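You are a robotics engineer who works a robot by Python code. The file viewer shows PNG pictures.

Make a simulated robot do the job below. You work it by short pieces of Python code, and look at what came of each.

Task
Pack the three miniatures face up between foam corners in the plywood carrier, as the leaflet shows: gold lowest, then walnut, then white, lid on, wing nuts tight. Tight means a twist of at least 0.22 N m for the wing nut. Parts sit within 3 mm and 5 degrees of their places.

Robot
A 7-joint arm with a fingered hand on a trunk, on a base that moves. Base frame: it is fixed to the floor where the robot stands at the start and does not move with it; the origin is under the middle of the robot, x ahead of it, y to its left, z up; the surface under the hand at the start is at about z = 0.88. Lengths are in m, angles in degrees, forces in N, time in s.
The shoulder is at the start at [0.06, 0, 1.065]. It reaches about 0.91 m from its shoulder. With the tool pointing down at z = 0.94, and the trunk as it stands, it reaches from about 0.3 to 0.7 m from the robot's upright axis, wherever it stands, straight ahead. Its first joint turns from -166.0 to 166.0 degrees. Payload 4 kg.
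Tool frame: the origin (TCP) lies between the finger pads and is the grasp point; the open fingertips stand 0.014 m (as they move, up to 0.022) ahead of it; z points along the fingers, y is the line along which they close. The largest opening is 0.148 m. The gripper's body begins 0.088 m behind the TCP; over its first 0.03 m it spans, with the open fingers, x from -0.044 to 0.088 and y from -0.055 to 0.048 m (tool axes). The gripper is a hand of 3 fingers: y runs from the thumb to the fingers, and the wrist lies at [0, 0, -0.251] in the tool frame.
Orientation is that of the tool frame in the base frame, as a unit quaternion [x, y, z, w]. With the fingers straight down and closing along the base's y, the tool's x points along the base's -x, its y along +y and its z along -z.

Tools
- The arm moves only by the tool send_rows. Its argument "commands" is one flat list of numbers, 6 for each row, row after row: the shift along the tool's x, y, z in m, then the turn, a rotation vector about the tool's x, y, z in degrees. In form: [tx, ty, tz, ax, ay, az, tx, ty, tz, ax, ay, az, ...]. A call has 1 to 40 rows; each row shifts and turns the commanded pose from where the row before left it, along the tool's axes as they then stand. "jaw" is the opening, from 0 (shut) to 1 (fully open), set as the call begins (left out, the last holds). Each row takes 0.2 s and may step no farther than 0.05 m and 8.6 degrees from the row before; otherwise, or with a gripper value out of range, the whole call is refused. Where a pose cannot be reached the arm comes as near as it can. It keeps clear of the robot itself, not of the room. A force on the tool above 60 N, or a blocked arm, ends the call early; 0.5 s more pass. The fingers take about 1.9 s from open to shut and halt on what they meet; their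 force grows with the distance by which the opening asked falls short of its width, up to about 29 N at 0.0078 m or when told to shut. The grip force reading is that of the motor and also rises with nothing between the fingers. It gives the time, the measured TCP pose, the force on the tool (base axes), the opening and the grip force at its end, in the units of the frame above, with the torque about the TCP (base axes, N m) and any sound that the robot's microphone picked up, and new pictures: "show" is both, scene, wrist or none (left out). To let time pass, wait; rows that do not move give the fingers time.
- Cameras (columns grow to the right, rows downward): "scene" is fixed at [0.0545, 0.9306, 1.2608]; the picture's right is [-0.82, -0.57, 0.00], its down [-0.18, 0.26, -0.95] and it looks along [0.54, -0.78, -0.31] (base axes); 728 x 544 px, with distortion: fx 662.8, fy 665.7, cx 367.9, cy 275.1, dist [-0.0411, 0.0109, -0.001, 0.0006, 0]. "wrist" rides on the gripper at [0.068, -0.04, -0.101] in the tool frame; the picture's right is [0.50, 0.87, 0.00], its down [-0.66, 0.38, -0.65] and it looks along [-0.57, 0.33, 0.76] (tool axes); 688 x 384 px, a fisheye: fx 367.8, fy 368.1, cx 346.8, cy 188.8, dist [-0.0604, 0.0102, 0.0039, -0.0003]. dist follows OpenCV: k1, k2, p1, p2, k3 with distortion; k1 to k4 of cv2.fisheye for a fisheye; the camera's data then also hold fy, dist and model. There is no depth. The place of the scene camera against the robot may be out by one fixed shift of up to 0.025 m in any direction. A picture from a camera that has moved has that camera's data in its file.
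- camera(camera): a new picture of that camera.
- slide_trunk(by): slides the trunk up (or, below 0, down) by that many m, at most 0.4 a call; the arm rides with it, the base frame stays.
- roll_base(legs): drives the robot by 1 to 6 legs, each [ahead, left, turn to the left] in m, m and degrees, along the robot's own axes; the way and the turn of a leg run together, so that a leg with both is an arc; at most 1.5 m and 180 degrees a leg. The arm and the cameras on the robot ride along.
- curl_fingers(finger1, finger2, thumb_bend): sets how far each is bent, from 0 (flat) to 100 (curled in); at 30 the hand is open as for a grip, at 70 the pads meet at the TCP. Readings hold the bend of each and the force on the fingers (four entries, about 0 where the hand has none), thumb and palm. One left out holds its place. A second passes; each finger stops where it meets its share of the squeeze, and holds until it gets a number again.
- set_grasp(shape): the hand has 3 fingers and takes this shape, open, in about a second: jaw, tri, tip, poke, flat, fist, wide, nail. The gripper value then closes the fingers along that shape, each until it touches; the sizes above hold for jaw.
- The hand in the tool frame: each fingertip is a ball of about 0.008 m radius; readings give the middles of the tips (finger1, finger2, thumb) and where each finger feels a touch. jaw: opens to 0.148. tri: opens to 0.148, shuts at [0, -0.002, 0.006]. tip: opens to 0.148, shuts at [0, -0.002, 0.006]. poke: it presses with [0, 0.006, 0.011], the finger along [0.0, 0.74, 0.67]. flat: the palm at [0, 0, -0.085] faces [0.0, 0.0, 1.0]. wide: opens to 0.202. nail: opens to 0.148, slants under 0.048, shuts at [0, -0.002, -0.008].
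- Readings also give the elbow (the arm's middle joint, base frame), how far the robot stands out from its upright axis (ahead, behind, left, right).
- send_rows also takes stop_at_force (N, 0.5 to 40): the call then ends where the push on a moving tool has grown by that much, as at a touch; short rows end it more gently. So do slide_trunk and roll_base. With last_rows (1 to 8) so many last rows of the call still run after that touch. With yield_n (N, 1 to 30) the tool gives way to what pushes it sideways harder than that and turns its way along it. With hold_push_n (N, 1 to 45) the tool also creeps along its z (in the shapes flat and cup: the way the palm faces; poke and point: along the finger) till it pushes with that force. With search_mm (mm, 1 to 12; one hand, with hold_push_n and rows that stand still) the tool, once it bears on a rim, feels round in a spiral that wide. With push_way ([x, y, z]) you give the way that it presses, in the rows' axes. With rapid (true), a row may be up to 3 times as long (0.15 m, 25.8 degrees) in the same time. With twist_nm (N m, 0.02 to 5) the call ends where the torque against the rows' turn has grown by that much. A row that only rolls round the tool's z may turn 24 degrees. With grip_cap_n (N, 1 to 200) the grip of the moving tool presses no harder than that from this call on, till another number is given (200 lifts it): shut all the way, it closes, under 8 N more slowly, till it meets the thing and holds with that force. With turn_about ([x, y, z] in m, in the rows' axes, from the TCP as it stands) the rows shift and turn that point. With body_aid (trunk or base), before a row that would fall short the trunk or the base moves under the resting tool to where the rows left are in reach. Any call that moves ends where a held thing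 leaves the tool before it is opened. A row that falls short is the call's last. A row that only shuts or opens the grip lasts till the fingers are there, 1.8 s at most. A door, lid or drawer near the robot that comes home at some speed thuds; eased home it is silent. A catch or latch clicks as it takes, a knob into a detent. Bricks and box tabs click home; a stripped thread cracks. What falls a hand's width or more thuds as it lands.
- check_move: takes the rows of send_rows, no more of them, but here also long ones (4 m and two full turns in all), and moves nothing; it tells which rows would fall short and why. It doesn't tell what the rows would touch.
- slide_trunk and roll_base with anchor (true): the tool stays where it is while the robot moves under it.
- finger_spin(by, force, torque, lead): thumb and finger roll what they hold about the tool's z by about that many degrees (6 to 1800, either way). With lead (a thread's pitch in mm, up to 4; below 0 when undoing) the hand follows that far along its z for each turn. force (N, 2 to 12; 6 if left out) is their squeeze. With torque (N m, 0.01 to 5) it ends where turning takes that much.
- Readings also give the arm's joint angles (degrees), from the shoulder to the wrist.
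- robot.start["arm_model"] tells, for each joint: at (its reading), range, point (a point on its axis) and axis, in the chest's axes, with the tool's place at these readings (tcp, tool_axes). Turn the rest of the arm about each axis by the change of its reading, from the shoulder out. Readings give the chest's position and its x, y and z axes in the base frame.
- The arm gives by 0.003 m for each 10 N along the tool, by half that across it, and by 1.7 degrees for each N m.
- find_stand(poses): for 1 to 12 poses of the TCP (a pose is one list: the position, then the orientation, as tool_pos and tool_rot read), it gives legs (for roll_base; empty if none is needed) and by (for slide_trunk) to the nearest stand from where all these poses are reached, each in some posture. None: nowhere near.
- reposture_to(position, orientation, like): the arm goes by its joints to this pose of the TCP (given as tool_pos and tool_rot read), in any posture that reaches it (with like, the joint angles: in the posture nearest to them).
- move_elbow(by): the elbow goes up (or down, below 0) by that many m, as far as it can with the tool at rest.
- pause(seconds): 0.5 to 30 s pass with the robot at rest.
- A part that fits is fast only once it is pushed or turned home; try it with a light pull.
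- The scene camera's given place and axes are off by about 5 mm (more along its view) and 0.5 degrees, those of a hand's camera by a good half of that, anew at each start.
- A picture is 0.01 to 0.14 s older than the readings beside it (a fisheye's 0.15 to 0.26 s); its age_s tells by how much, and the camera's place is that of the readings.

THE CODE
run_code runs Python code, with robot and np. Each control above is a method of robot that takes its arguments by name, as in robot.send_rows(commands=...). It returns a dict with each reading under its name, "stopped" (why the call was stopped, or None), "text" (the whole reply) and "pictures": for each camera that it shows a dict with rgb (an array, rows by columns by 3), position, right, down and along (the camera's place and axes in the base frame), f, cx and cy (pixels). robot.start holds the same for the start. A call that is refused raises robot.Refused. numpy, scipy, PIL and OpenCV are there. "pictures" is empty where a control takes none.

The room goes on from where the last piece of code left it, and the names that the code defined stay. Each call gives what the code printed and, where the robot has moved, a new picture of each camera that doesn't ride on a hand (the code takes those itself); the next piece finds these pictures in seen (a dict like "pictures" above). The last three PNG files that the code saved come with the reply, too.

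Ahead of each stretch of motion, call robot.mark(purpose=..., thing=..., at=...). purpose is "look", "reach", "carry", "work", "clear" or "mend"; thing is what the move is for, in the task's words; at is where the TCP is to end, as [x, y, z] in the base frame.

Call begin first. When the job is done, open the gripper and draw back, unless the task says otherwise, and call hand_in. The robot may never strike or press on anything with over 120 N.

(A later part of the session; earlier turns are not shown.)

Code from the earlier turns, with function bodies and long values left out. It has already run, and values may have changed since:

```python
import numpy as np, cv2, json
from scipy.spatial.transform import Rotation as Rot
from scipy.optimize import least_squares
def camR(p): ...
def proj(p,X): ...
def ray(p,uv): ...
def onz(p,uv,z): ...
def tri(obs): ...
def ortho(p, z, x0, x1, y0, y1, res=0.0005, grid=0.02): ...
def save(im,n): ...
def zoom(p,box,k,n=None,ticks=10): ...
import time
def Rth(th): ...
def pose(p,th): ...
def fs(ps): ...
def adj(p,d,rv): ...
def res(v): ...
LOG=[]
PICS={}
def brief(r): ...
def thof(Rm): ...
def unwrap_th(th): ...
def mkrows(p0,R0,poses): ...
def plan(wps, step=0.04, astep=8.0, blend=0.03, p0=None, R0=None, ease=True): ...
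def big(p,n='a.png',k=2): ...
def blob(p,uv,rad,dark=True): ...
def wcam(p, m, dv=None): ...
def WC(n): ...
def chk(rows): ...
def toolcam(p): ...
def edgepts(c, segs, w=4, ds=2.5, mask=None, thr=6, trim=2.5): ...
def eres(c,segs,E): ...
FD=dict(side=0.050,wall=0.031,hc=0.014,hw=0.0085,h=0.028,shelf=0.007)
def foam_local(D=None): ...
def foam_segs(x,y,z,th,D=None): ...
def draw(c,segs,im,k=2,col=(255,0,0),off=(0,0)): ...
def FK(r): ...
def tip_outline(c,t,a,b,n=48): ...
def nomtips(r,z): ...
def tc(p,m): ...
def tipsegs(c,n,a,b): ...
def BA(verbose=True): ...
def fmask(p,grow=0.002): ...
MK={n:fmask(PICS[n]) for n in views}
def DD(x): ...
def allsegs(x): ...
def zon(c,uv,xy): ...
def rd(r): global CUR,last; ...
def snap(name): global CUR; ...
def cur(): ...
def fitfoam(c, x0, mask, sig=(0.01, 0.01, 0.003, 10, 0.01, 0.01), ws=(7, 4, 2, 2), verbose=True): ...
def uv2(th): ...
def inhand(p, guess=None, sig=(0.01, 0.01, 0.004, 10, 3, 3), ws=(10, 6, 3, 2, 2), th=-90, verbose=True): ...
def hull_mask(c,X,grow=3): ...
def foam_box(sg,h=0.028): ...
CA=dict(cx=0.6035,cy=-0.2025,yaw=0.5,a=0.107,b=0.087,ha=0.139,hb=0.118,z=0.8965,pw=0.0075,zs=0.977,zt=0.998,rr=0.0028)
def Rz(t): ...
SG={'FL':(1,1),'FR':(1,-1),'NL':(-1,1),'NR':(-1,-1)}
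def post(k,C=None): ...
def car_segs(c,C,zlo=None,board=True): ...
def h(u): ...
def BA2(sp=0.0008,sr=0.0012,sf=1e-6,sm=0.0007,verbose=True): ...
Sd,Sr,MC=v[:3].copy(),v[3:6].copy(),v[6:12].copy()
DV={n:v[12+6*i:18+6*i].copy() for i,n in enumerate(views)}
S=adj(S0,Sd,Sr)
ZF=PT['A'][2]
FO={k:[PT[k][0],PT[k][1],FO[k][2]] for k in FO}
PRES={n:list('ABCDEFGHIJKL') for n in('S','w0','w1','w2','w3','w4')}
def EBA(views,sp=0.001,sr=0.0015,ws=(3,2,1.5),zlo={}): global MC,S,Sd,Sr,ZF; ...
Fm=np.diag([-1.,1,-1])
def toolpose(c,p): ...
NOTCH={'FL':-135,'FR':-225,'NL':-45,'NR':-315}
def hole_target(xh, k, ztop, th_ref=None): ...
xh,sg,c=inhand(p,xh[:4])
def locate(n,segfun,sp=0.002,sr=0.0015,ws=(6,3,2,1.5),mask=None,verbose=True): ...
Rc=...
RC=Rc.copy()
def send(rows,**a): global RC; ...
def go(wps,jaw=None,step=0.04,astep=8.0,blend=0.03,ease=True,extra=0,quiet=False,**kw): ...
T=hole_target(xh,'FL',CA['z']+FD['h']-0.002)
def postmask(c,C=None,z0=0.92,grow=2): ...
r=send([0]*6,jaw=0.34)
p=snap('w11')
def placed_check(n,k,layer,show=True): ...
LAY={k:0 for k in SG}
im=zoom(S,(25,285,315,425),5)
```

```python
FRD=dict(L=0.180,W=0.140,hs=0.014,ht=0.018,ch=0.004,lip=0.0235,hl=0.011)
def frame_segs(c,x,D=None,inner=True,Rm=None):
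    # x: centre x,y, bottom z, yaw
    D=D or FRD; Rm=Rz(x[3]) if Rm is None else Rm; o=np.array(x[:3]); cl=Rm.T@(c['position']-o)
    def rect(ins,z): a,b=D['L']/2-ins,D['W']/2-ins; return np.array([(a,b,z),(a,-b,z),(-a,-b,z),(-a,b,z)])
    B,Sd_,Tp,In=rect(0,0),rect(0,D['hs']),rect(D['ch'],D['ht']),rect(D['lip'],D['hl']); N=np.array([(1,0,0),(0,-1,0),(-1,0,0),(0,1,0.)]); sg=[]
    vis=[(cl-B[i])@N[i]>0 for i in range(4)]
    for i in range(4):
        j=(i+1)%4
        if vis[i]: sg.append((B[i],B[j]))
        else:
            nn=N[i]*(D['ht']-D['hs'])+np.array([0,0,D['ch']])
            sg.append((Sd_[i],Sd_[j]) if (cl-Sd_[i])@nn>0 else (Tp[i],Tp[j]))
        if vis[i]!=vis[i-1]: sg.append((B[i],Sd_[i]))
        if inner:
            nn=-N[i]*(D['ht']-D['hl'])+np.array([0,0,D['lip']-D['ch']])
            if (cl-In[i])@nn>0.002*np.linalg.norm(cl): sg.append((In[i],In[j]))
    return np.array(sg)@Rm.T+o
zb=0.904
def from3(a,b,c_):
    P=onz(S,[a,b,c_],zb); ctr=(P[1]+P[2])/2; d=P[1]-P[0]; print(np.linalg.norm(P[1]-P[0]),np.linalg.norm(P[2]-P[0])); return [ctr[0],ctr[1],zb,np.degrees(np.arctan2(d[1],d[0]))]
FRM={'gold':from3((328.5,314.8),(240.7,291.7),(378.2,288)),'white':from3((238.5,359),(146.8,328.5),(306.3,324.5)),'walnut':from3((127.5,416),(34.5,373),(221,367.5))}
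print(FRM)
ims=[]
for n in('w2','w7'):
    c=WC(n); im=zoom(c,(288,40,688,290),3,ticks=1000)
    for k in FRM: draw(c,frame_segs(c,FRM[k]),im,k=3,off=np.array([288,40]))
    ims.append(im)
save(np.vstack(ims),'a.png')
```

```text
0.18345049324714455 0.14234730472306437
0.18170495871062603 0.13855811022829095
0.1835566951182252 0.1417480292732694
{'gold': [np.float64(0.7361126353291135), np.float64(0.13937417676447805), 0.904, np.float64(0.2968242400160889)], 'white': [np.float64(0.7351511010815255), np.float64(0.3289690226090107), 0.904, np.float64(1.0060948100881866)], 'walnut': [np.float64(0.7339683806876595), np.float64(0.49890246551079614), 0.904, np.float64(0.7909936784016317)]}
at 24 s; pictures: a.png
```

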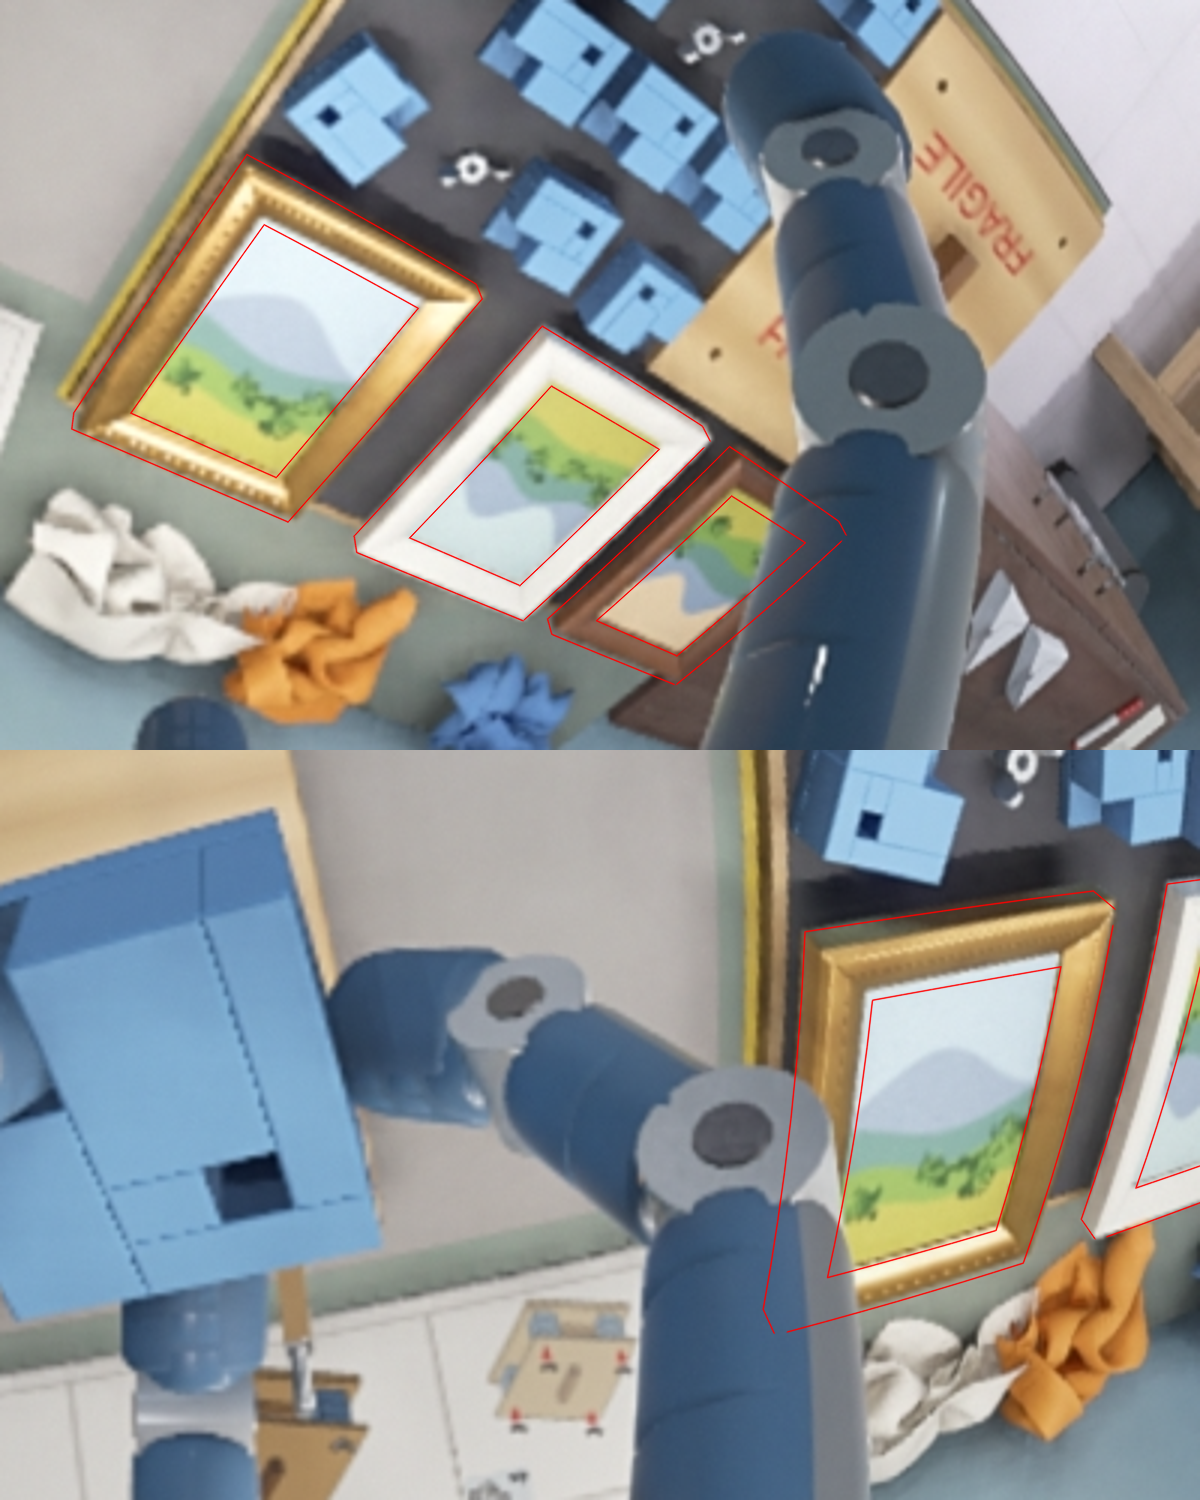

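```python
fkeys=list(FRM); dk=['L','W','hs','ht','ch','lip','hl']
x=np.r_[np.array([[FRM[k][0],FRM[k][1],FRM[k][3]] for k in fkeys]).ravel(),0.904,[FRD[k] for k in dk]]; x0=x.copy()
vs=['S','w0','w1','w2','w3','w7','w8']; CM={n:(S if n=='S' else WC(n)) for n in vs}
def fs_all(x,n,D0=None):
    D=dict(zip(dk,x[10:])); return np.concatenate([frame_segs(CM[n],[x[3*i],x[3*i+1],x[9],x[3*i+2]],D) for i in range(3)])
for w_ in(5,3,2,1.5):
    Es={n:edgepts(CM[n],fs_all(x,n),w=w_,mask=MK.get(n),thr=5) for n in vs}; ns={n:len(fs_all(x,n)) for n in vs}
    def f(x):
        r=[]
        for n in vs:
            sg=fs_all(x,n); r.append(eres(CM[n],sg,Es[n]) if len(sg)==ns[n] else np.ones(len(Es[n][0]))*2)
        return np.concatenate(r+[(x[12:]-x0[12:])/0.001])
    o=least_squares(f,x,loss='cauchy',f_scale=0.15*w_,x_scale=np.r_[[.001,.001,.2]*3,[.001]*8]); x=o.x
    print(np.median(np.abs(o.fun)).round(2),x[9:].round(4))
FRD.update(zip(dk,x[10:])); FRM={k:[x[3*i],x[3*i+1],x[9],x[3*i+2]] for i,k in enumerate(fkeys)}; print({k:np.round(v_,4).tolist() for k,v_ in FRM.items()})
print('pocket',2*CA['a']-2*(FD['wall']-FD['hc']),2*CA['b']-2*(FD['wall']-FD['hc']))
im=zoom(S,(25,250,395,425),4); draw(S,fs_all(x,'S'),im,k=4,off=np.array([25,250])); save(im,'a.png')
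```

```text
0.64 [0.9029 0.1803 0.1404 0.014  0.0179 0.004  0.0226 0.0104]
0.5 [0.9029 0.1803 0.1404 0.014  0.0179 0.004  0.0226 0.0104]
0.48 [0.9029 0.1803 0.1404 0.014  0.0179 0.004  0.0226 0.0104]
0.45 [0.9029 0.1803 0.1404 0.014  0.0179 0.004  0.0226 0.0104]
{'gold': [0.7357, 0.1395, 0.9029, 0.3228], 'white': [0.735, 0.329, 0.9029, 1.0101], 'walnut': [0.7337, 0.499, 0.9029, 0.7898]}
pocket 0.1828294194206967 0.14240195820185186
at 24 s; pictures: a.png
```

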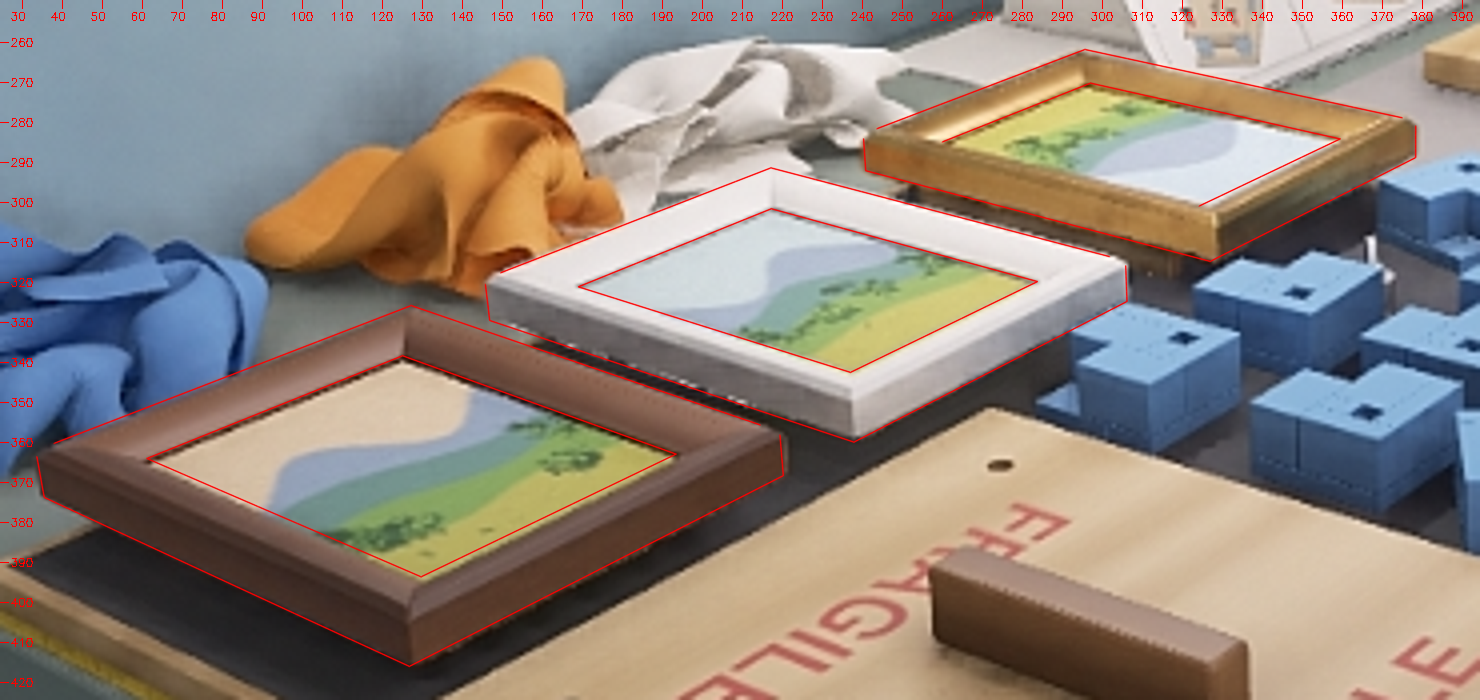

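```python
def frame_pts(D):
    def rect(ins,z): a,b=D['L']/2-ins,D['W']/2-ins; return np.array([(a,b,z),(a,-b,z),(-a,-b,z),(-a,b,z)])
    return np.vstack([rect(0,0),rect(0,D['hs']),rect(D['ch'],D['ht']),rect(D['lip'],D['hl'])])
def frame_sel(c,o,Rm,D=None,inner=True):
    D=D or FRD; P=frame_pts(D); cl=Rm.T@(c['position']-np.array(o)); N=np.array([(1,0,0),(0,-1,0),(-1,0,0),(0,1,0.)]); sg=[]
    vis=[(cl-P[i])@N[i]>0 for i in range(4)]
    for i in range(4):
        j=(i+1)%4
        if vis[i]: sg.append((i,j))
        else:
            nn=N[i]*(D['ht']-D['hs'])+np.array([0,0,D['ch']]); sg.append((4+i,4+j) if (cl-P[4+i])@nn>0 else (8+i,8+j))
        if vis[i]!=vis[i-1]: sg.append((i,4+i))
        nn=-N[i]*(D['ht']-D['hl'])+np.array([0,0,D['lip']-D['ch']])
        if inner and (cl-P[12+i])@nn>0.004*np.linalg.norm(cl): sg.append((12+i,12+j))
    return np.array(sg)
for w_ in(4,3,2,1.5):
    D=dict(zip(dk,x[10:])); sel={n:[frame_sel(CM[n],[x[3*i],x[3*i+1],x[9]],Rz(x[3*i+2]),D) for i in range(3)] for n in vs}
    def fa(x,n):
        P=frame_pts(dict(zip(dk,x[10:]))); return np.concatenate([(P@Rz(x[3*i+2]).T+[x[3*i],x[3*i+1],x[9]])[sel[n][i]] for i in range(3)])
    Es={n:edgepts(CM[n],fa(x,n),w=w_,mask=MK.get(n),thr=5) for n in vs}
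    o=least_squares(lambda x:np.concatenate([eres(CM[n],fa(x,n),Es[n]) for n in vs]+[(x[12:]-x0[12:])/0.001]),x,loss='cauchy',f_scale=0.15*w_,x_scale=np.r_[[.001,.001,.2]*3,[.001]*8]); x=o.x
    print(np.median(np.abs(o.fun)).round(2),x[9:].round(4))
FRD.update(zip(dk,x[10:])); FRM={k:[x[3*i],x[3*i+1],x[9],x[3*i+2]] for i,k in enumerate(fkeys)}; print({k:np.round(v_,4).tolist() for k,v_ in FRM.items()})
im=zoom(S,(25,250,395,425),4); draw(S,fa(x,'S'),im,k=4,off=np.array([25,250])); save(im,'a.png')
```

```text
0.24 [0.9039 0.1828 0.1415 0.0122 0.0168 0.0044 0.0226 0.0085]
0.22 [0.9041 0.183  0.1416 0.0116 0.0166 0.0045 0.0227 0.0083]
0.21 [0.904  0.1827 0.1413 0.012  0.0166 0.0042 0.0225 0.0085]
0.2 [0.9039 0.1825 0.1411 0.0122 0.0166 0.004  0.0223 0.0088]
{'gold': [0.7351, 0.1404, 0.9039, 1.6929], 'white': [0.735, 0.329, 0.9039, 1.0763], 'walnut': [0.7316, 0.4996, 0.9039, 1.0418]}
at 24 s; pictures: a.png
```

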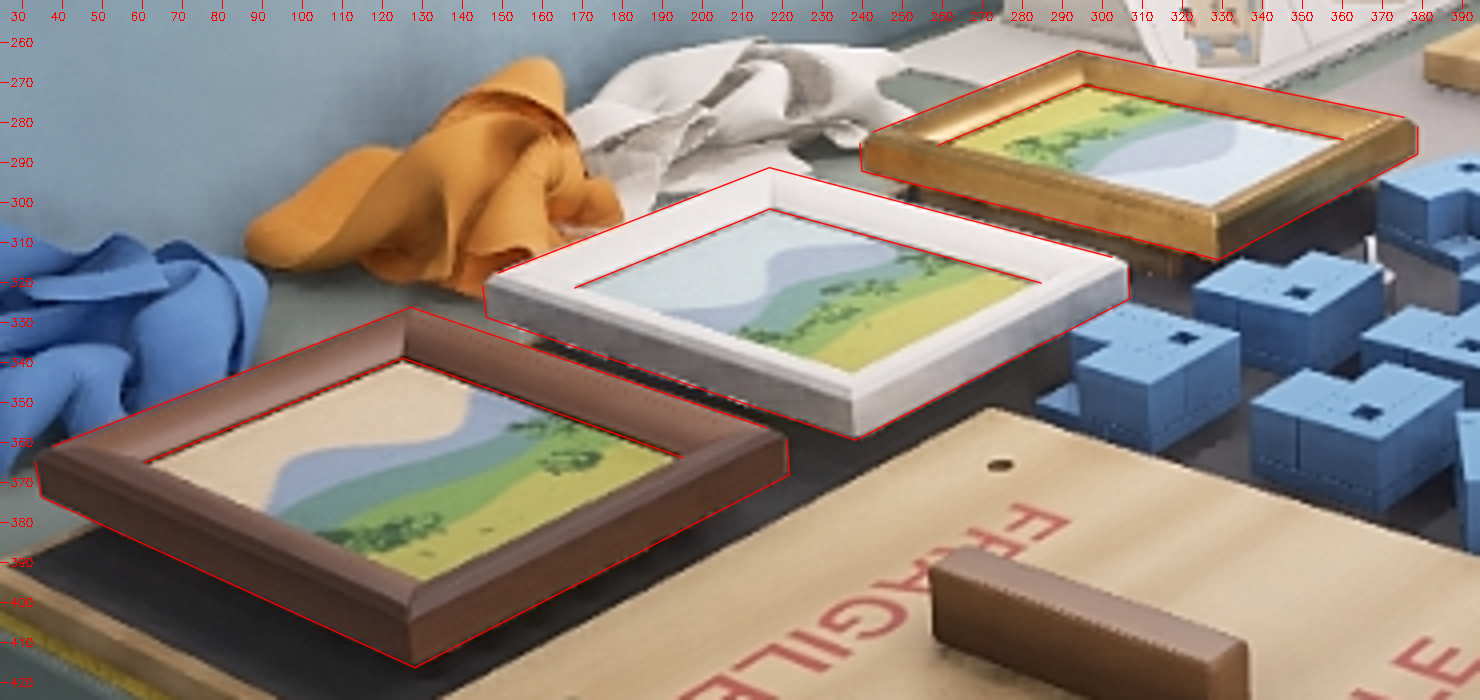

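```python
PRES['w5']=list('EFGHIKL'); xx,sg,c=inhand(PICS['w5'],verbose=False); MK['w5']=fmask(PICS['w5'])|hull_mask(c,foam_box(sg))
MK['w4']=fmask(PICS['w4'])
def tray_segs(keys): return np.concatenate([foam_segs(FO[k][0],FO[k][1],ZF,FO[k][2]) for k in keys])
locate('w5',lambda c:tray_segs(PRES['w5']))
PRES['w9']=[]; PRES['w11']=[]
# w11: mask only the foam, not the post above it
p=PICS['w11']; c=WC('w11'); sg=foam_segs(*post('FL')[:2],CA['z']+FD['h'],-132.5); m=hull_mask(c,foam_box(sg),grow=3); m[200:,:]=0; MK['w11']=fmask(p)|m; MK['w11'][368:,:]=1
MK['w11'][205:368,352:400]=0
t=time.time(); EBA(['w0','w1','w2','w3','w4','w5','w7','w8','w9','w11'],zlo={'w11':{'FL':0.925,'FR':CA['z'],'NL':CA['z'],'NR':CA['z']}},ws=(3,1.5)); print(time.time()-t)
c=WC('w11'); im=cv2.resize(p['rgb'],None,fx=2,fy=2,interpolation=cv2.INTER_CUBIC); draw(c,car_segs(c,CA),im); save(im,'a.png')
```

```text
loc w5 [ 0.02  0.36 -1.45] [ 0.06  0.01 -0.08] sd [0.04 0.07 0.07] n 441 med 0.09
cost 306.7304047551366 5160 S [0.0089 0.0044 0.0133] [ 0.26 -0.04 -0.05] M [-2.48 -2.15 -3.24] [-0.18  0.02  0.33] [0.62 0.79 0.85]
w0 [ 0.25 -0.48  0.95] [ 0.01 -0.05 -0.02] 663 0.13
w1 [-1.24  0.41  0.63] [ 0.02 -0.04 -0.09] 604 0.13
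w2 [-0.07 -0.39 -0.22] [ 0.01 -0.01  0.01] 486 0.13
w3 [-0.36 -0.32 -2.01] [-0.07  0.03 -0.01] 543 0.09
w4 [ 0.78 -0.4   1.68] [-0.07  0.08  0.  ] 620 0.07
w5 [ 0.11 -0.12 -0.3 ] [ 0.03  0.03 -0.06] 447 0.08
w7 [0.23 1.97 0.35] [0.15 0.03 0.2 ] 341 0.12
w8 [-1.29  0.78  0.29] [-0.1   0.06  0.04] 103 0.1
w9 [ 1.34 -0.56 -0.13] [-0.03 -0.    0.03] 160 0.09
w11 [ 0.25 -0.92 -1.26] [-0.14 -0.08 -0.07] 353 0.21
ZF 0.9138 {'side': 0.05044, 'wall': 0.03137, 'hc': 0.01415, 'hw': 0.00902, 'h': 0.0265, 'shelf': 0.007}
{'cx': 0.6041, 'cy': -0.205, 'yaw': -0.517, 'a': 0.1083, 'b': 0.0879, 'ha': 0.1402, 'hb': 0.1201, 'z': 0.8944, 'pw': 0.0073, 'zs': 0.9725, 'zt': 0.9955, 'rr': 0.002} [7.9000e-01 8.0000e-01 1.3413e+02 2.4000e-01 2.0000e-01 3.1000e-01
 2.6000e-01 1.2000e+00 5.0000e-02 3.0000e-02]
96.2994875907898
at 24 s; pictures: a.png
```

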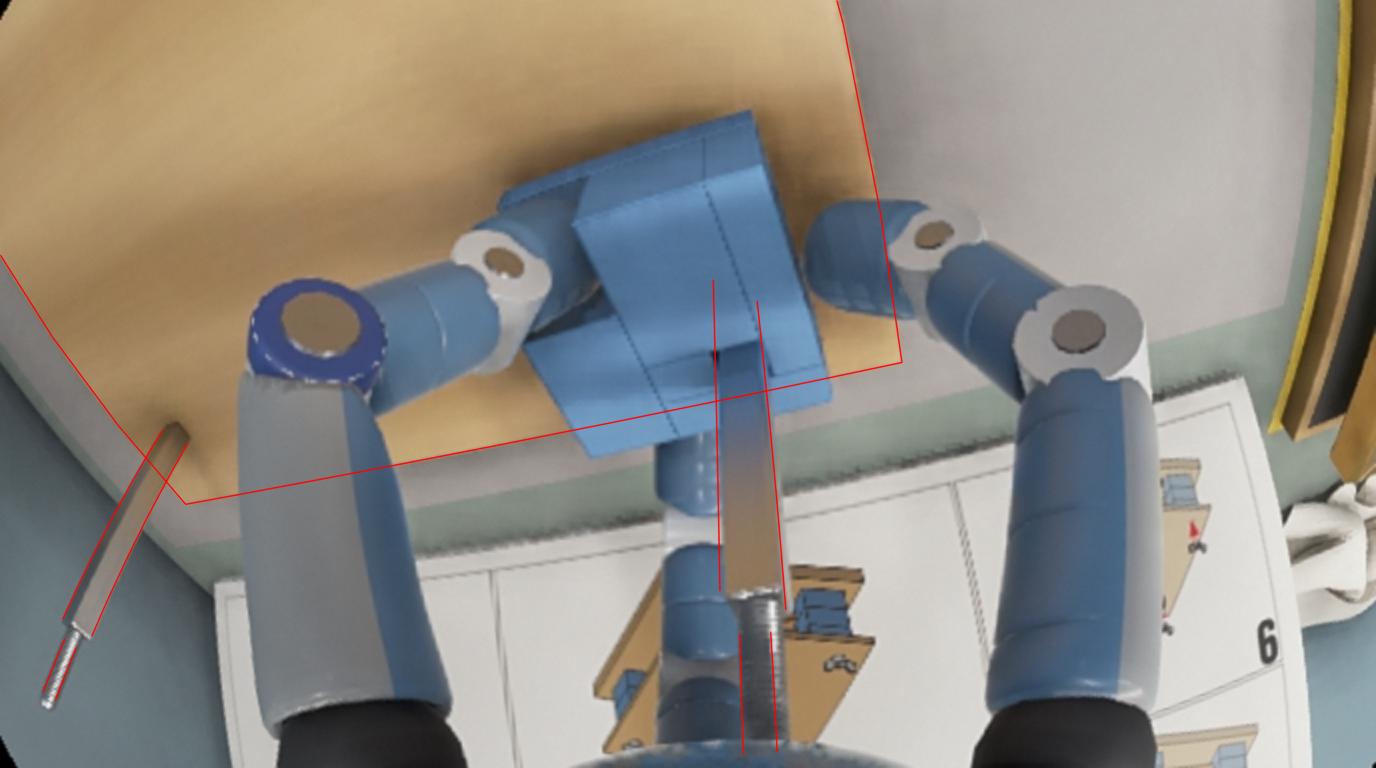

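```python
c=WC('w11'); im=zoom(c,(330,150,420,384),6); 
C2=dict(CA); C2.update(pw=0.008,rr=0.003); im2=im.copy(); draw(c,car_segs(c,C2),im2,k=6,off=np.array([330,150]))
im3=zoom(c,(10,200,110,365),6); draw(c,car_segs(c,C2),im3,k=6,off=np.array([10,200])); im3=np.vstack([im3,np.zeros((im.shape[0]-im3.shape[0],im3.shape[1],3),np.uint8)])
save(np.hstack([im,im2,im3]),'a.png')
```

```text
at 24 s; pictures: a.png
```

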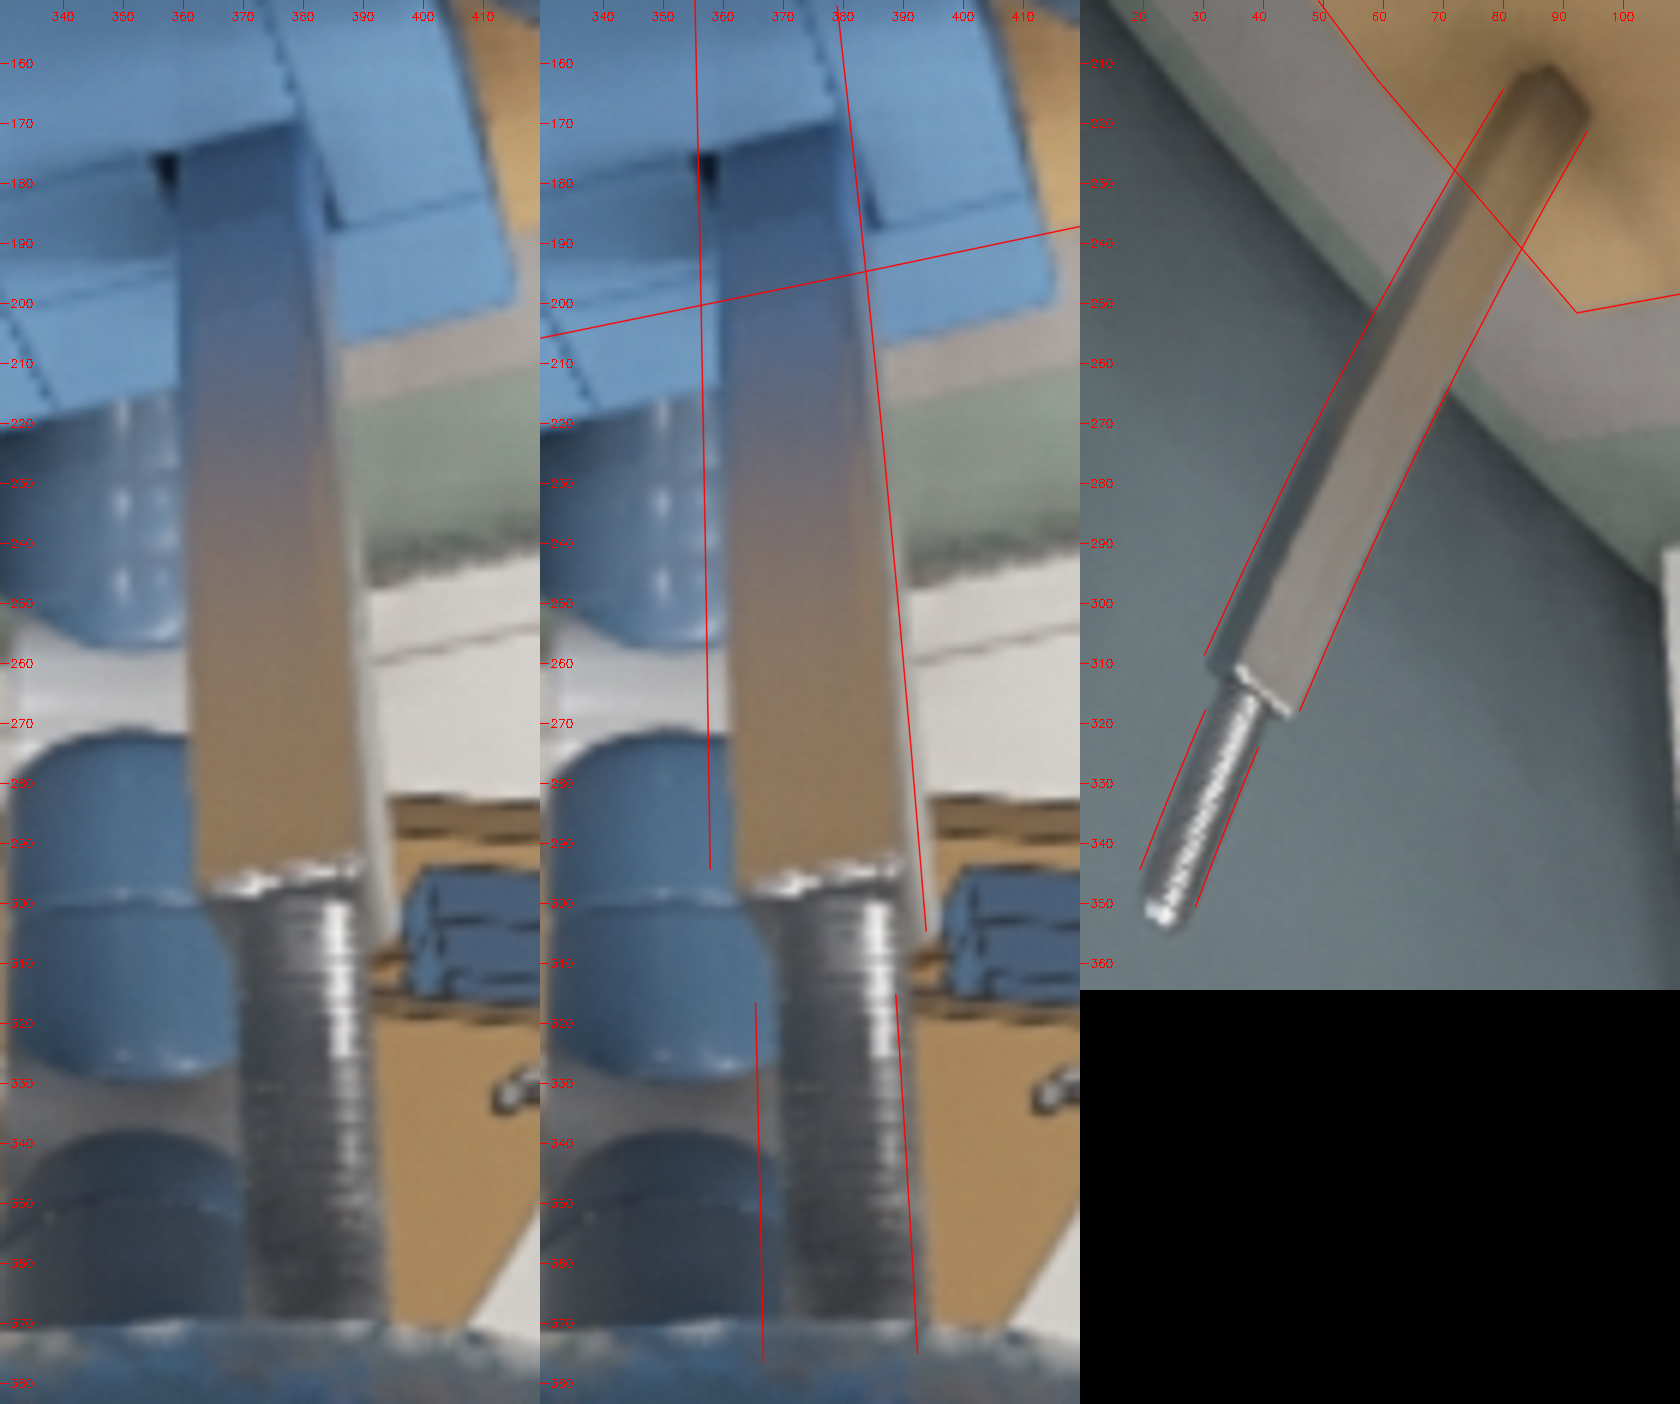

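```python
CA.update(pw=0.0074,rr=0.003)
def car_parts(c,C=None,zlo=None):
    sg=car_segs(c,C or CA,zlo); return sg[:4],np.concatenate([sg[4+4*i:6+4*i] for i in range(4)]),np.concatenate([sg[6+4*i:8+4*i] for i in range(4)])
def locate2(n,segfun,sp=0.002,sr=0.0015,mask=None,verbose=True,dv=None,sched=((6,0),(3,0),(2,2),(1.5,1.5))):
    # segfun gives (clear edges, weak edges); weak ones only join with narrow windows
    p=PICS[n]; dv=np.zeros(6) if dv is None else dv; mask=MK.get(n) if mask is None else mask
    for w1,w2 in sched:
        c=wcam(p,MC,dv); A,B=segfun(c); E1=edgepts(c,A,w=w1,mask=mask,thr=4); E2=edgepts(c,B,w=w2,mask=mask,thr=3) if w2 and len(B) else None
        def f(dv):
            c=wcam(p,MC,dv); e=np.r_[eres(c,A,E1),eres(c,B,E2)]/(0.15*w1); return np.r_[0.6*np.sign(e)*np.sqrt(2*np.log1p(e*e/2)),dv[:3]/sp,dv[3:]/sr]
        o=least_squares(f,dv,x_scale=0.001); dv=o.x
    sd=np.sqrt(np.diag(np.linalg.inv(o.jac.T@o.jac))); DV[n]=dv; c=wcam(p,MC,dv)
    if verbose: print('loc',n,(dv[:3]*1e3).round(2),np.degrees(dv[3:]).round(2),'sd',(sd[:3]*1e3).round(2),'n',len(eres(c,A,E1)),len(eres(c,B,E2)),'med %.2f %.2f'%(np.median(np.abs(eres(c,A,E1))),np.median(np.abs(eres(c,B,E2))) if E2 is not None else -1))
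    return c
c=locate2('w11',lambda c:car_parts(c,zlo={'FL':0.925,'FR':CA['z'],'NL':CA['z'],'NR':CA['z']})[:2],sched=((6,0),(3,0),(3,3),(2,2),(1.5,1.5)))
im=zoom(c,(0,0,480,384),3); draw(c,car_segs(c,CA),im,k=3); 
x,sg=fitfoam(c,[*post('FL')[:2],CA['z']+FD['h'],-132.5],fmask(PICS['w11'])|postmask(c),sig=(0.003,0.003,0.003,5,0.3,0.3),ws=(5,2,2)); draw(c,sg,im,k=3,col=(255,255,0)); save(im,'a.png')
print('off',((x[:3]-post('FL')-[0,0,CA['z']])*1e3).round(2),'yaw',x[3]+135-CA['yaw'])
for n in('w6','w7','w8','w9','w10'): inhand(PICS[n],[-0.0005,0.0064,0.003,-89])
tp=toolpose(c,PICS['w11']); print(tp[0],thof(tp[1]),hole_target(np.array([0,0.0066,0.003,-89.3]),'FL',CA['z']+FD['h']))
```

```text
loc w11 [-0.5  -1.74 -0.58] [ 0.08 -0.13  0.12] sd [0.13 0.06 0.11] n 143 153 med 0.08 0.20
foam [ 0.7134 -0.1181  0.9217] [-1.3207e+02  3.8000e-01 -6.0000e-02] n 137 med 0.25
off [ 0.2   0.05 27.3 ] yaw 3.4428437640123875
foam [-0.0018  0.0074  0.0031] [-88.44   0.6   -0.28] n 130 med 0.21
foam [-0.0009  0.0076  0.0023] [-88.83  -0.42  -0.18] n 123 med 0.15
foam [-0.0007  0.0071  0.0027] [-89.36  -0.58   0.5 ] n 122 med 0.25
foam [-0.0014  0.0066  0.0033] [-88.93   0.43  -0.13] n 123 med 0.19
foam [-0.0022  0.0059  0.0039] [-86.44   0.9    1.47] n 122 med 0.24
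[ 0.71077773 -0.12435308  0.91890665] -136.41248171643477 [ 7.08395128e-01 -1.22673195e-01  9.17862736e-01 -1.36217034e+02]
at 24 s; pictures: a.png
```

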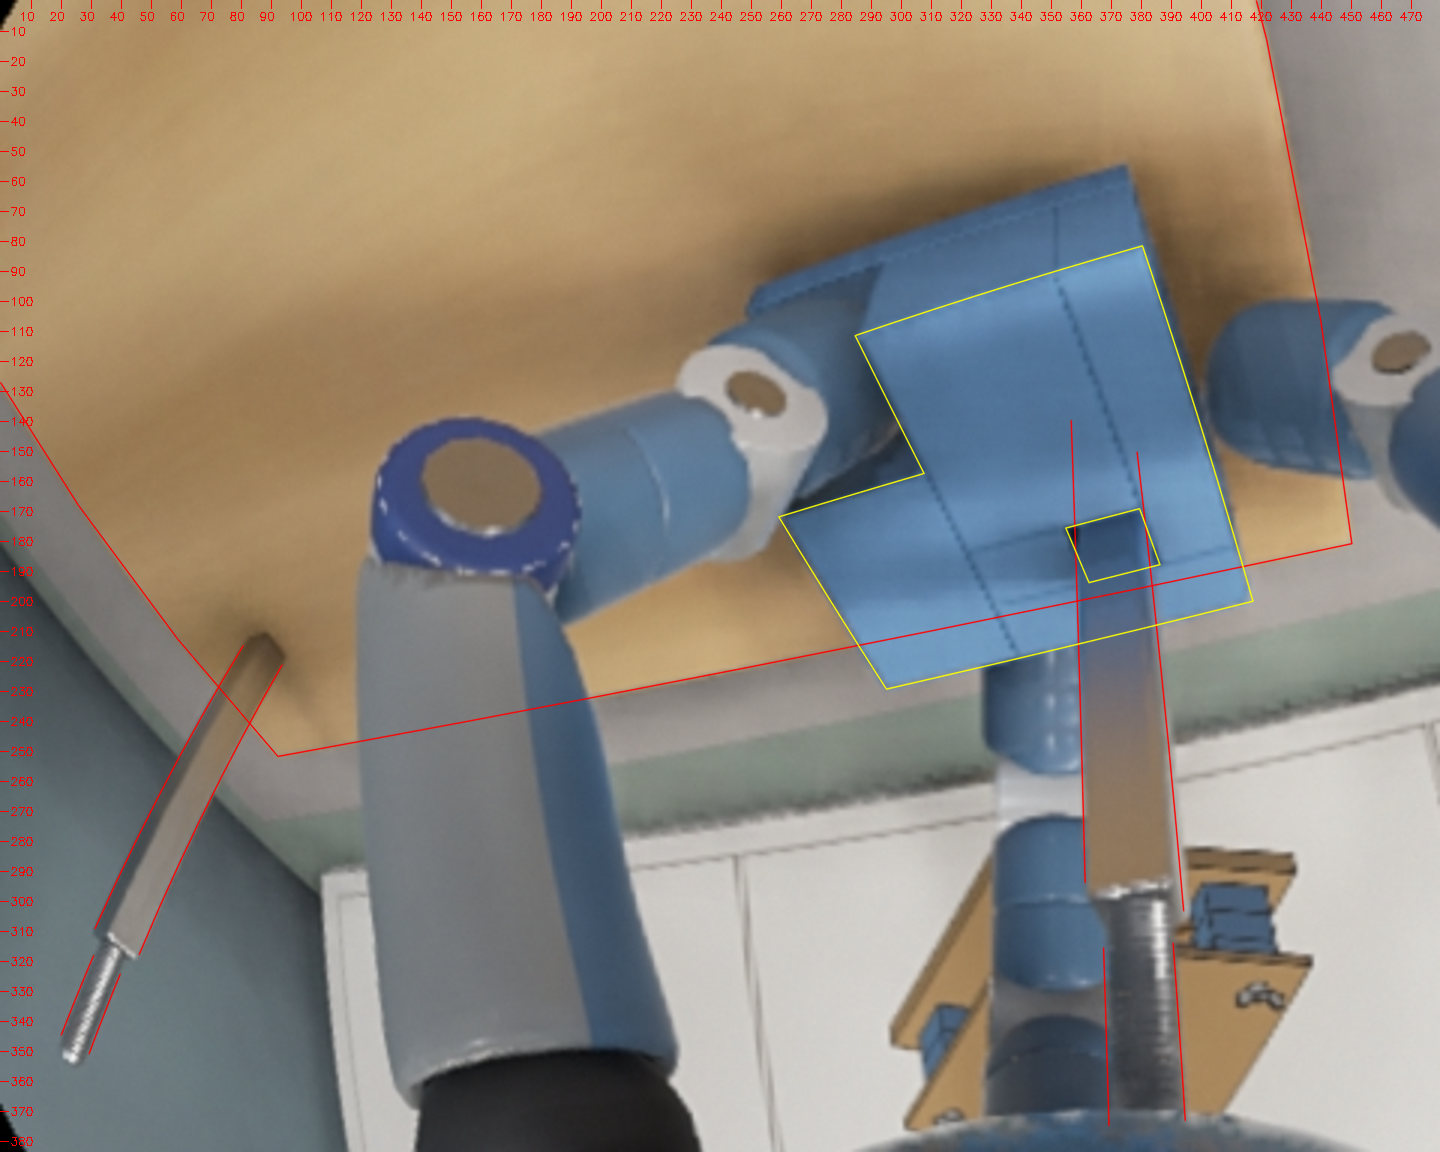

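```python
def nudge(d,dth=0,jaw=None,extra=0,**kw):
    rows=list(RC.T@np.array(d,float))+[0,0,-dth]+[0]*6*extra
    if jaw is not None: kw['jaw']=float(jaw)
    return send(rows,**kw)
def seat_state(n,k,layer,show=True):
    p=PICS[n]; c=WC(n); zt=CA['z']+FD['h']*layer; sg=foam_segs(*post(k)[:2],zt,NOTCH[k]+CA['yaw'])
    m=hull_mask(c,foam_box(sg,FD['h']*layer),grow=8)
    for kk in SG:
        if kk!=k and LAY[kk]: m|=hull_mask(c,foam_box(foam_segs(*post(kk)[:2],CA['z']+FD['h']*LAY[kk],NOTCH[kk]+CA['yaw']),FD['h']*LAY[kk]),grow=3)
    MK[n]=fmask(p)|m; MK[n][368:]=1
    c=locate2(n,lambda c:car_parts(c,zlo={kk:CA['z']+FD['h']*(layer if kk==k else LAY[kk]) for kk in SG})[:2],sched=((8,0),(3,0),(3,3),(2,2),(1.5,1.5)))
    x,sg=fitfoam(c,[*post(k)[:2],zt,NOTCH[k]+CA['yaw']],fmask(p)|postmask(c,z0=zt),sig=(0.003,0.003,0.003,5,0.5,0.5),ws=(8,4,2,2),verbose=False)
    off=(x[:3]-post(k)-[0,0,zt])*1e3; ye=x[3]-NOTCH[k]-CA['yaw']
    print('off',off.round(2),'yaw err %.2f'%ye,'tilt',x[4:].round(1),'tool',toolpose(c,p)[0].round(4))
    if show:
        im=cv2.resize(p['rgb'],None,fx=2,fy=2,interpolation=cv2.INTER_CUBIC); draw(c,sg,im); draw(c,car_segs(c,CA),im,col=(0,160,0)); save(im,'a.png')
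    return off,ye,c
FD['h']=0.0268
robot.mark(purpose='mend',thing='foam corner',at=[0.7089,-0.1213,0.920])
r=nudge([-0.0015,0.0013,0],jaw=0.27,extra=3); brief(r); print(r['finger forces'])
snap('w12'); off,ye,c=seat_state('w12','FL',1)
```

```text
t 24.9 stop None pos [0.7086, -0.1227, 0.9206] th -136.67 z [-0.0026 -0.001  -1.    ] F [0.3, 0.1, 1.5] T [-0.01, 0.04, 0.04] gap 0.0411 gf 6.1
[5.5, 5.0, 0.1, 0.0, 7.2, 0.0]
loc w12 [ 1.08 -0.12 -2.05] [-0.24 -0.23 -0.17] sd [0.16 0.09 0.13] n 138 112 med 0.12 0.17
off [-0.28  0.59  0.3 ] yaw err 1.93 tilt [ 0.5 -0.1] tool [ 0.7095 -0.1229  0.9183]
at 25 s; pictures: scene, a.png
```

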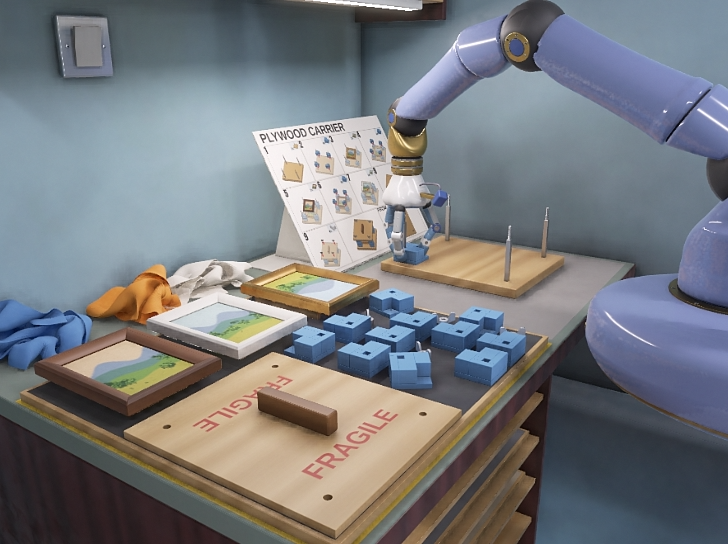

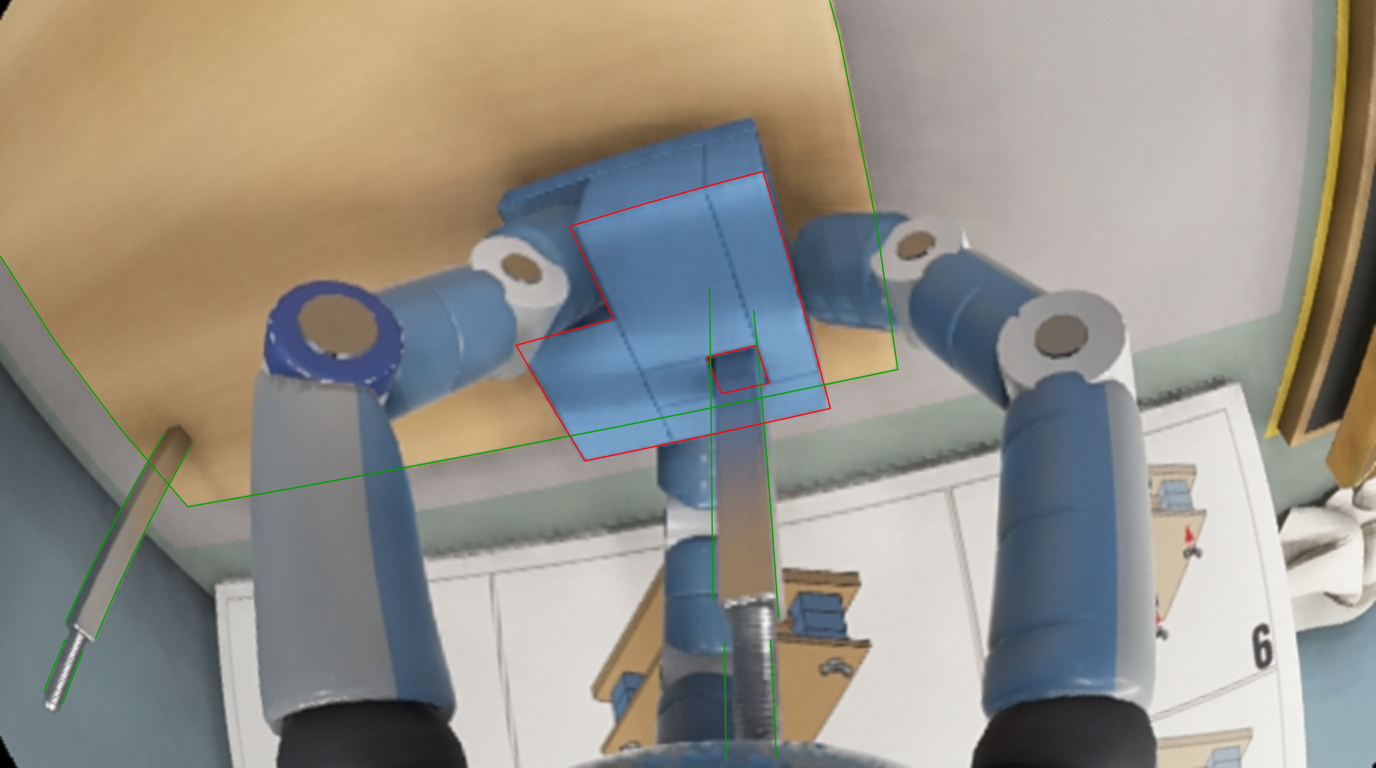

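```python
r=nudge([0.0005,0.0004,0],dth=-1.9,extra=1); brief(r); print(r['finger forces'])
snap('w13'); off,ye,c=seat_state('w13','FL',1,show=False)
if abs(ye)<0.9:
    robot.mark(purpose='clear',thing='foam corner',at=[0.71,-0.123,1.04])
    r=send([0]*6,jaw=0.34); snap('w14'); off,ye,c=seat_state('w14','FL',1)
```

```text
t 25.8 stop None pos [0.709, -0.123, 0.921] th -138.67 z [-0.0035 -0.0028 -1.    ] F [-1.0, -0.1, 2.9] T [-0.04, 0.1, 0.04] gap 0.0405 gf 2.8
[2.5, 1.9, 0.0, 0.0, 6.6, 0.1]
loc w13 [ 0.69 -0.26 -1.73] [-0.08 -0.22 -0.08] sd [0.18 0.12 0.16] n 133 109 med 0.15 0.22
off [ 0.26  0.11 -0.29] yaw err 0.31 tilt [ 0.1 -0.1] tool [ 0.7096 -0.1233  0.9188]
loc w14 [ 0.98 -0.34 -1.59] [-0.02 -0.16 -0.04] sd [0.17 0.15 0.18] n 134 102 med 0.11 0.17
off [0.04 0.01 0.02] yaw err 0.50 tilt [0.4 0.1] tool [ 0.7099 -0.123   0.9185]
at 27 s; pictures: scene, a.png
```

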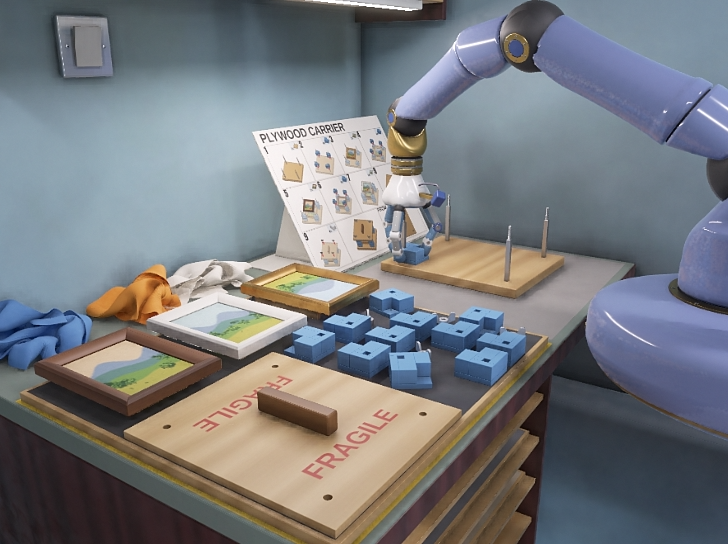

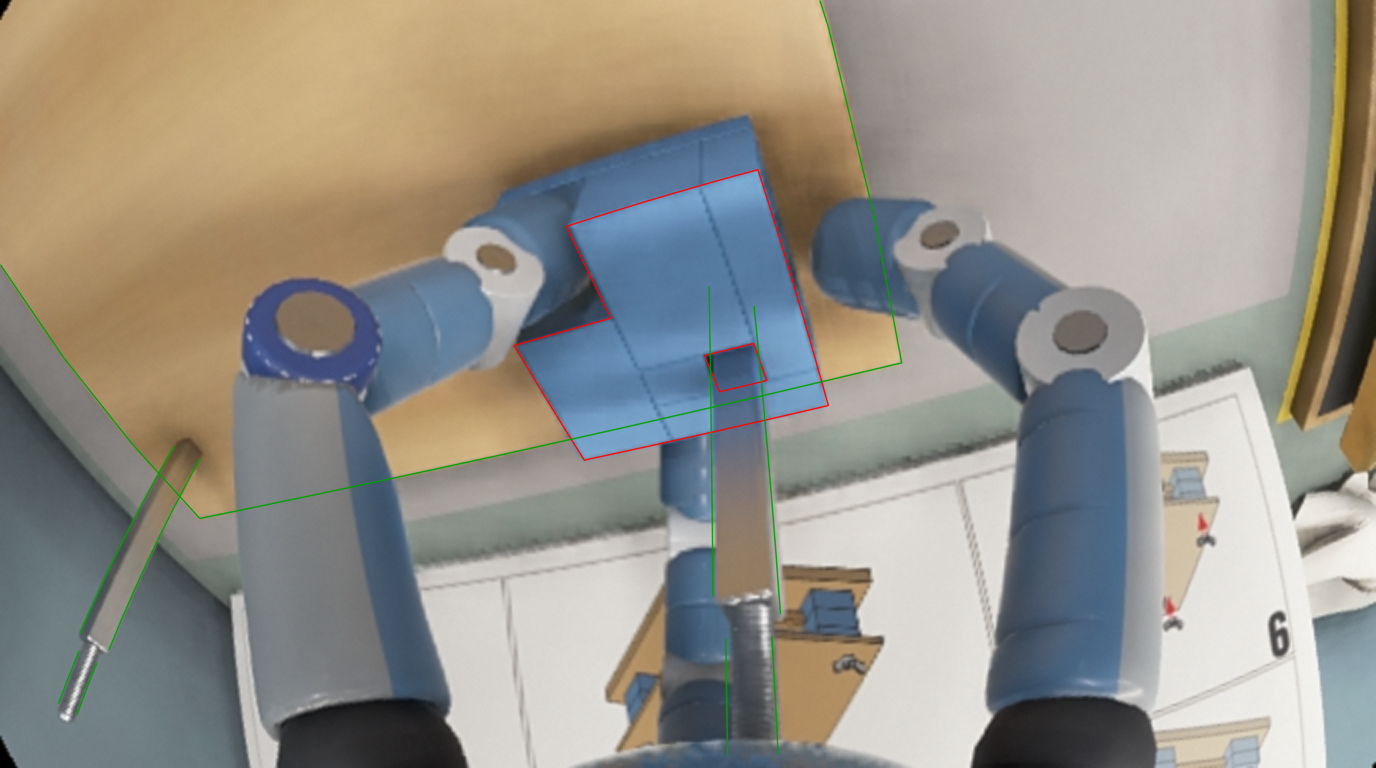

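```python
XH0=np.array([-0.001,0.0071,0.0015,-89.5]); LEFT=list('ABCDEFGHIKL'); NS=[14]
def nm(): NS[0]+=1; return 'w%d'%NS[0]
def near(th,ref): return th+360*np.round((ref-th)/360)
def grasp_pose(x,thref):
    th=near(x[3],thref); return np.r_[np.array(x[:3])-Rth(th)@Fm@XH0[:3],th]
def to_hover(k,thref,jaw=0.33,via=None,zup=1.035,h=0.04):
    f=FO[k]; T=grasp_pose([f[0],f[1],ZF+0.002,f[2]],thref); p,_=cur(); th0=unwrap_th(thof(RC))
    robot.mark(purpose='reach',thing='foam corner',at=[float(t) for t in T[:3]])
    w=[(p[0],p[1],zup+0.015,th0)] if p[2]<zup else []
    w+=via or []
    w+=[(T[0]+0.25*(p[0]-T[0]),T[1]+0.25*(p[1]-T[1]),zup,T[3]+0.15*(th0-T[3])),(T[0],T[1],T[2]+h,T[3])]
    r=go(w,jaw=jaw,blend=0.018); n=nm(); p=snap(n); c=WC(n); MK[n]=fmask(p)
    x,sg=fitfoam(c,[f[0],f[1],ZF,f[2]],MK[n],sig=(0.01,0.01,0.002,10,0.01,0.01),ws=(9,5,2,2))
    im=cv2.resize(p['rgb'],None,fx=2,fy=2,interpolation=cv2.INTER_CUBIC); draw(c,sg,im); save(im,'a.png'); PRES[n]=list(LEFT)
    print('map',np.round(f,4)); return grasp_pose(x,T[3])
G=to_hover('L',-44); print(G,cur()[0])
```

```text
t 31.1 stop None pos [0.38, 0.2312, 0.9551] th -44.35 z [ 8.0e-04 -1.8e-03 -1.0e+00] F [0.5, -0.1, -0.9] T [-0.01, 0.0, 0.01] gap 0.0484 gf 0.1
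foam [0.3712 0.2349 0.9128] [-43.8   0.   -0. ] n 152 med 0.12
map [  0.3717   0.2349 -43.8678]
[  0.37698833   0.23069364   0.91126729 -43.79954991] [0.38012955 0.22930682 0.95465549]
at 31 s; pictures: scene, a.png
```

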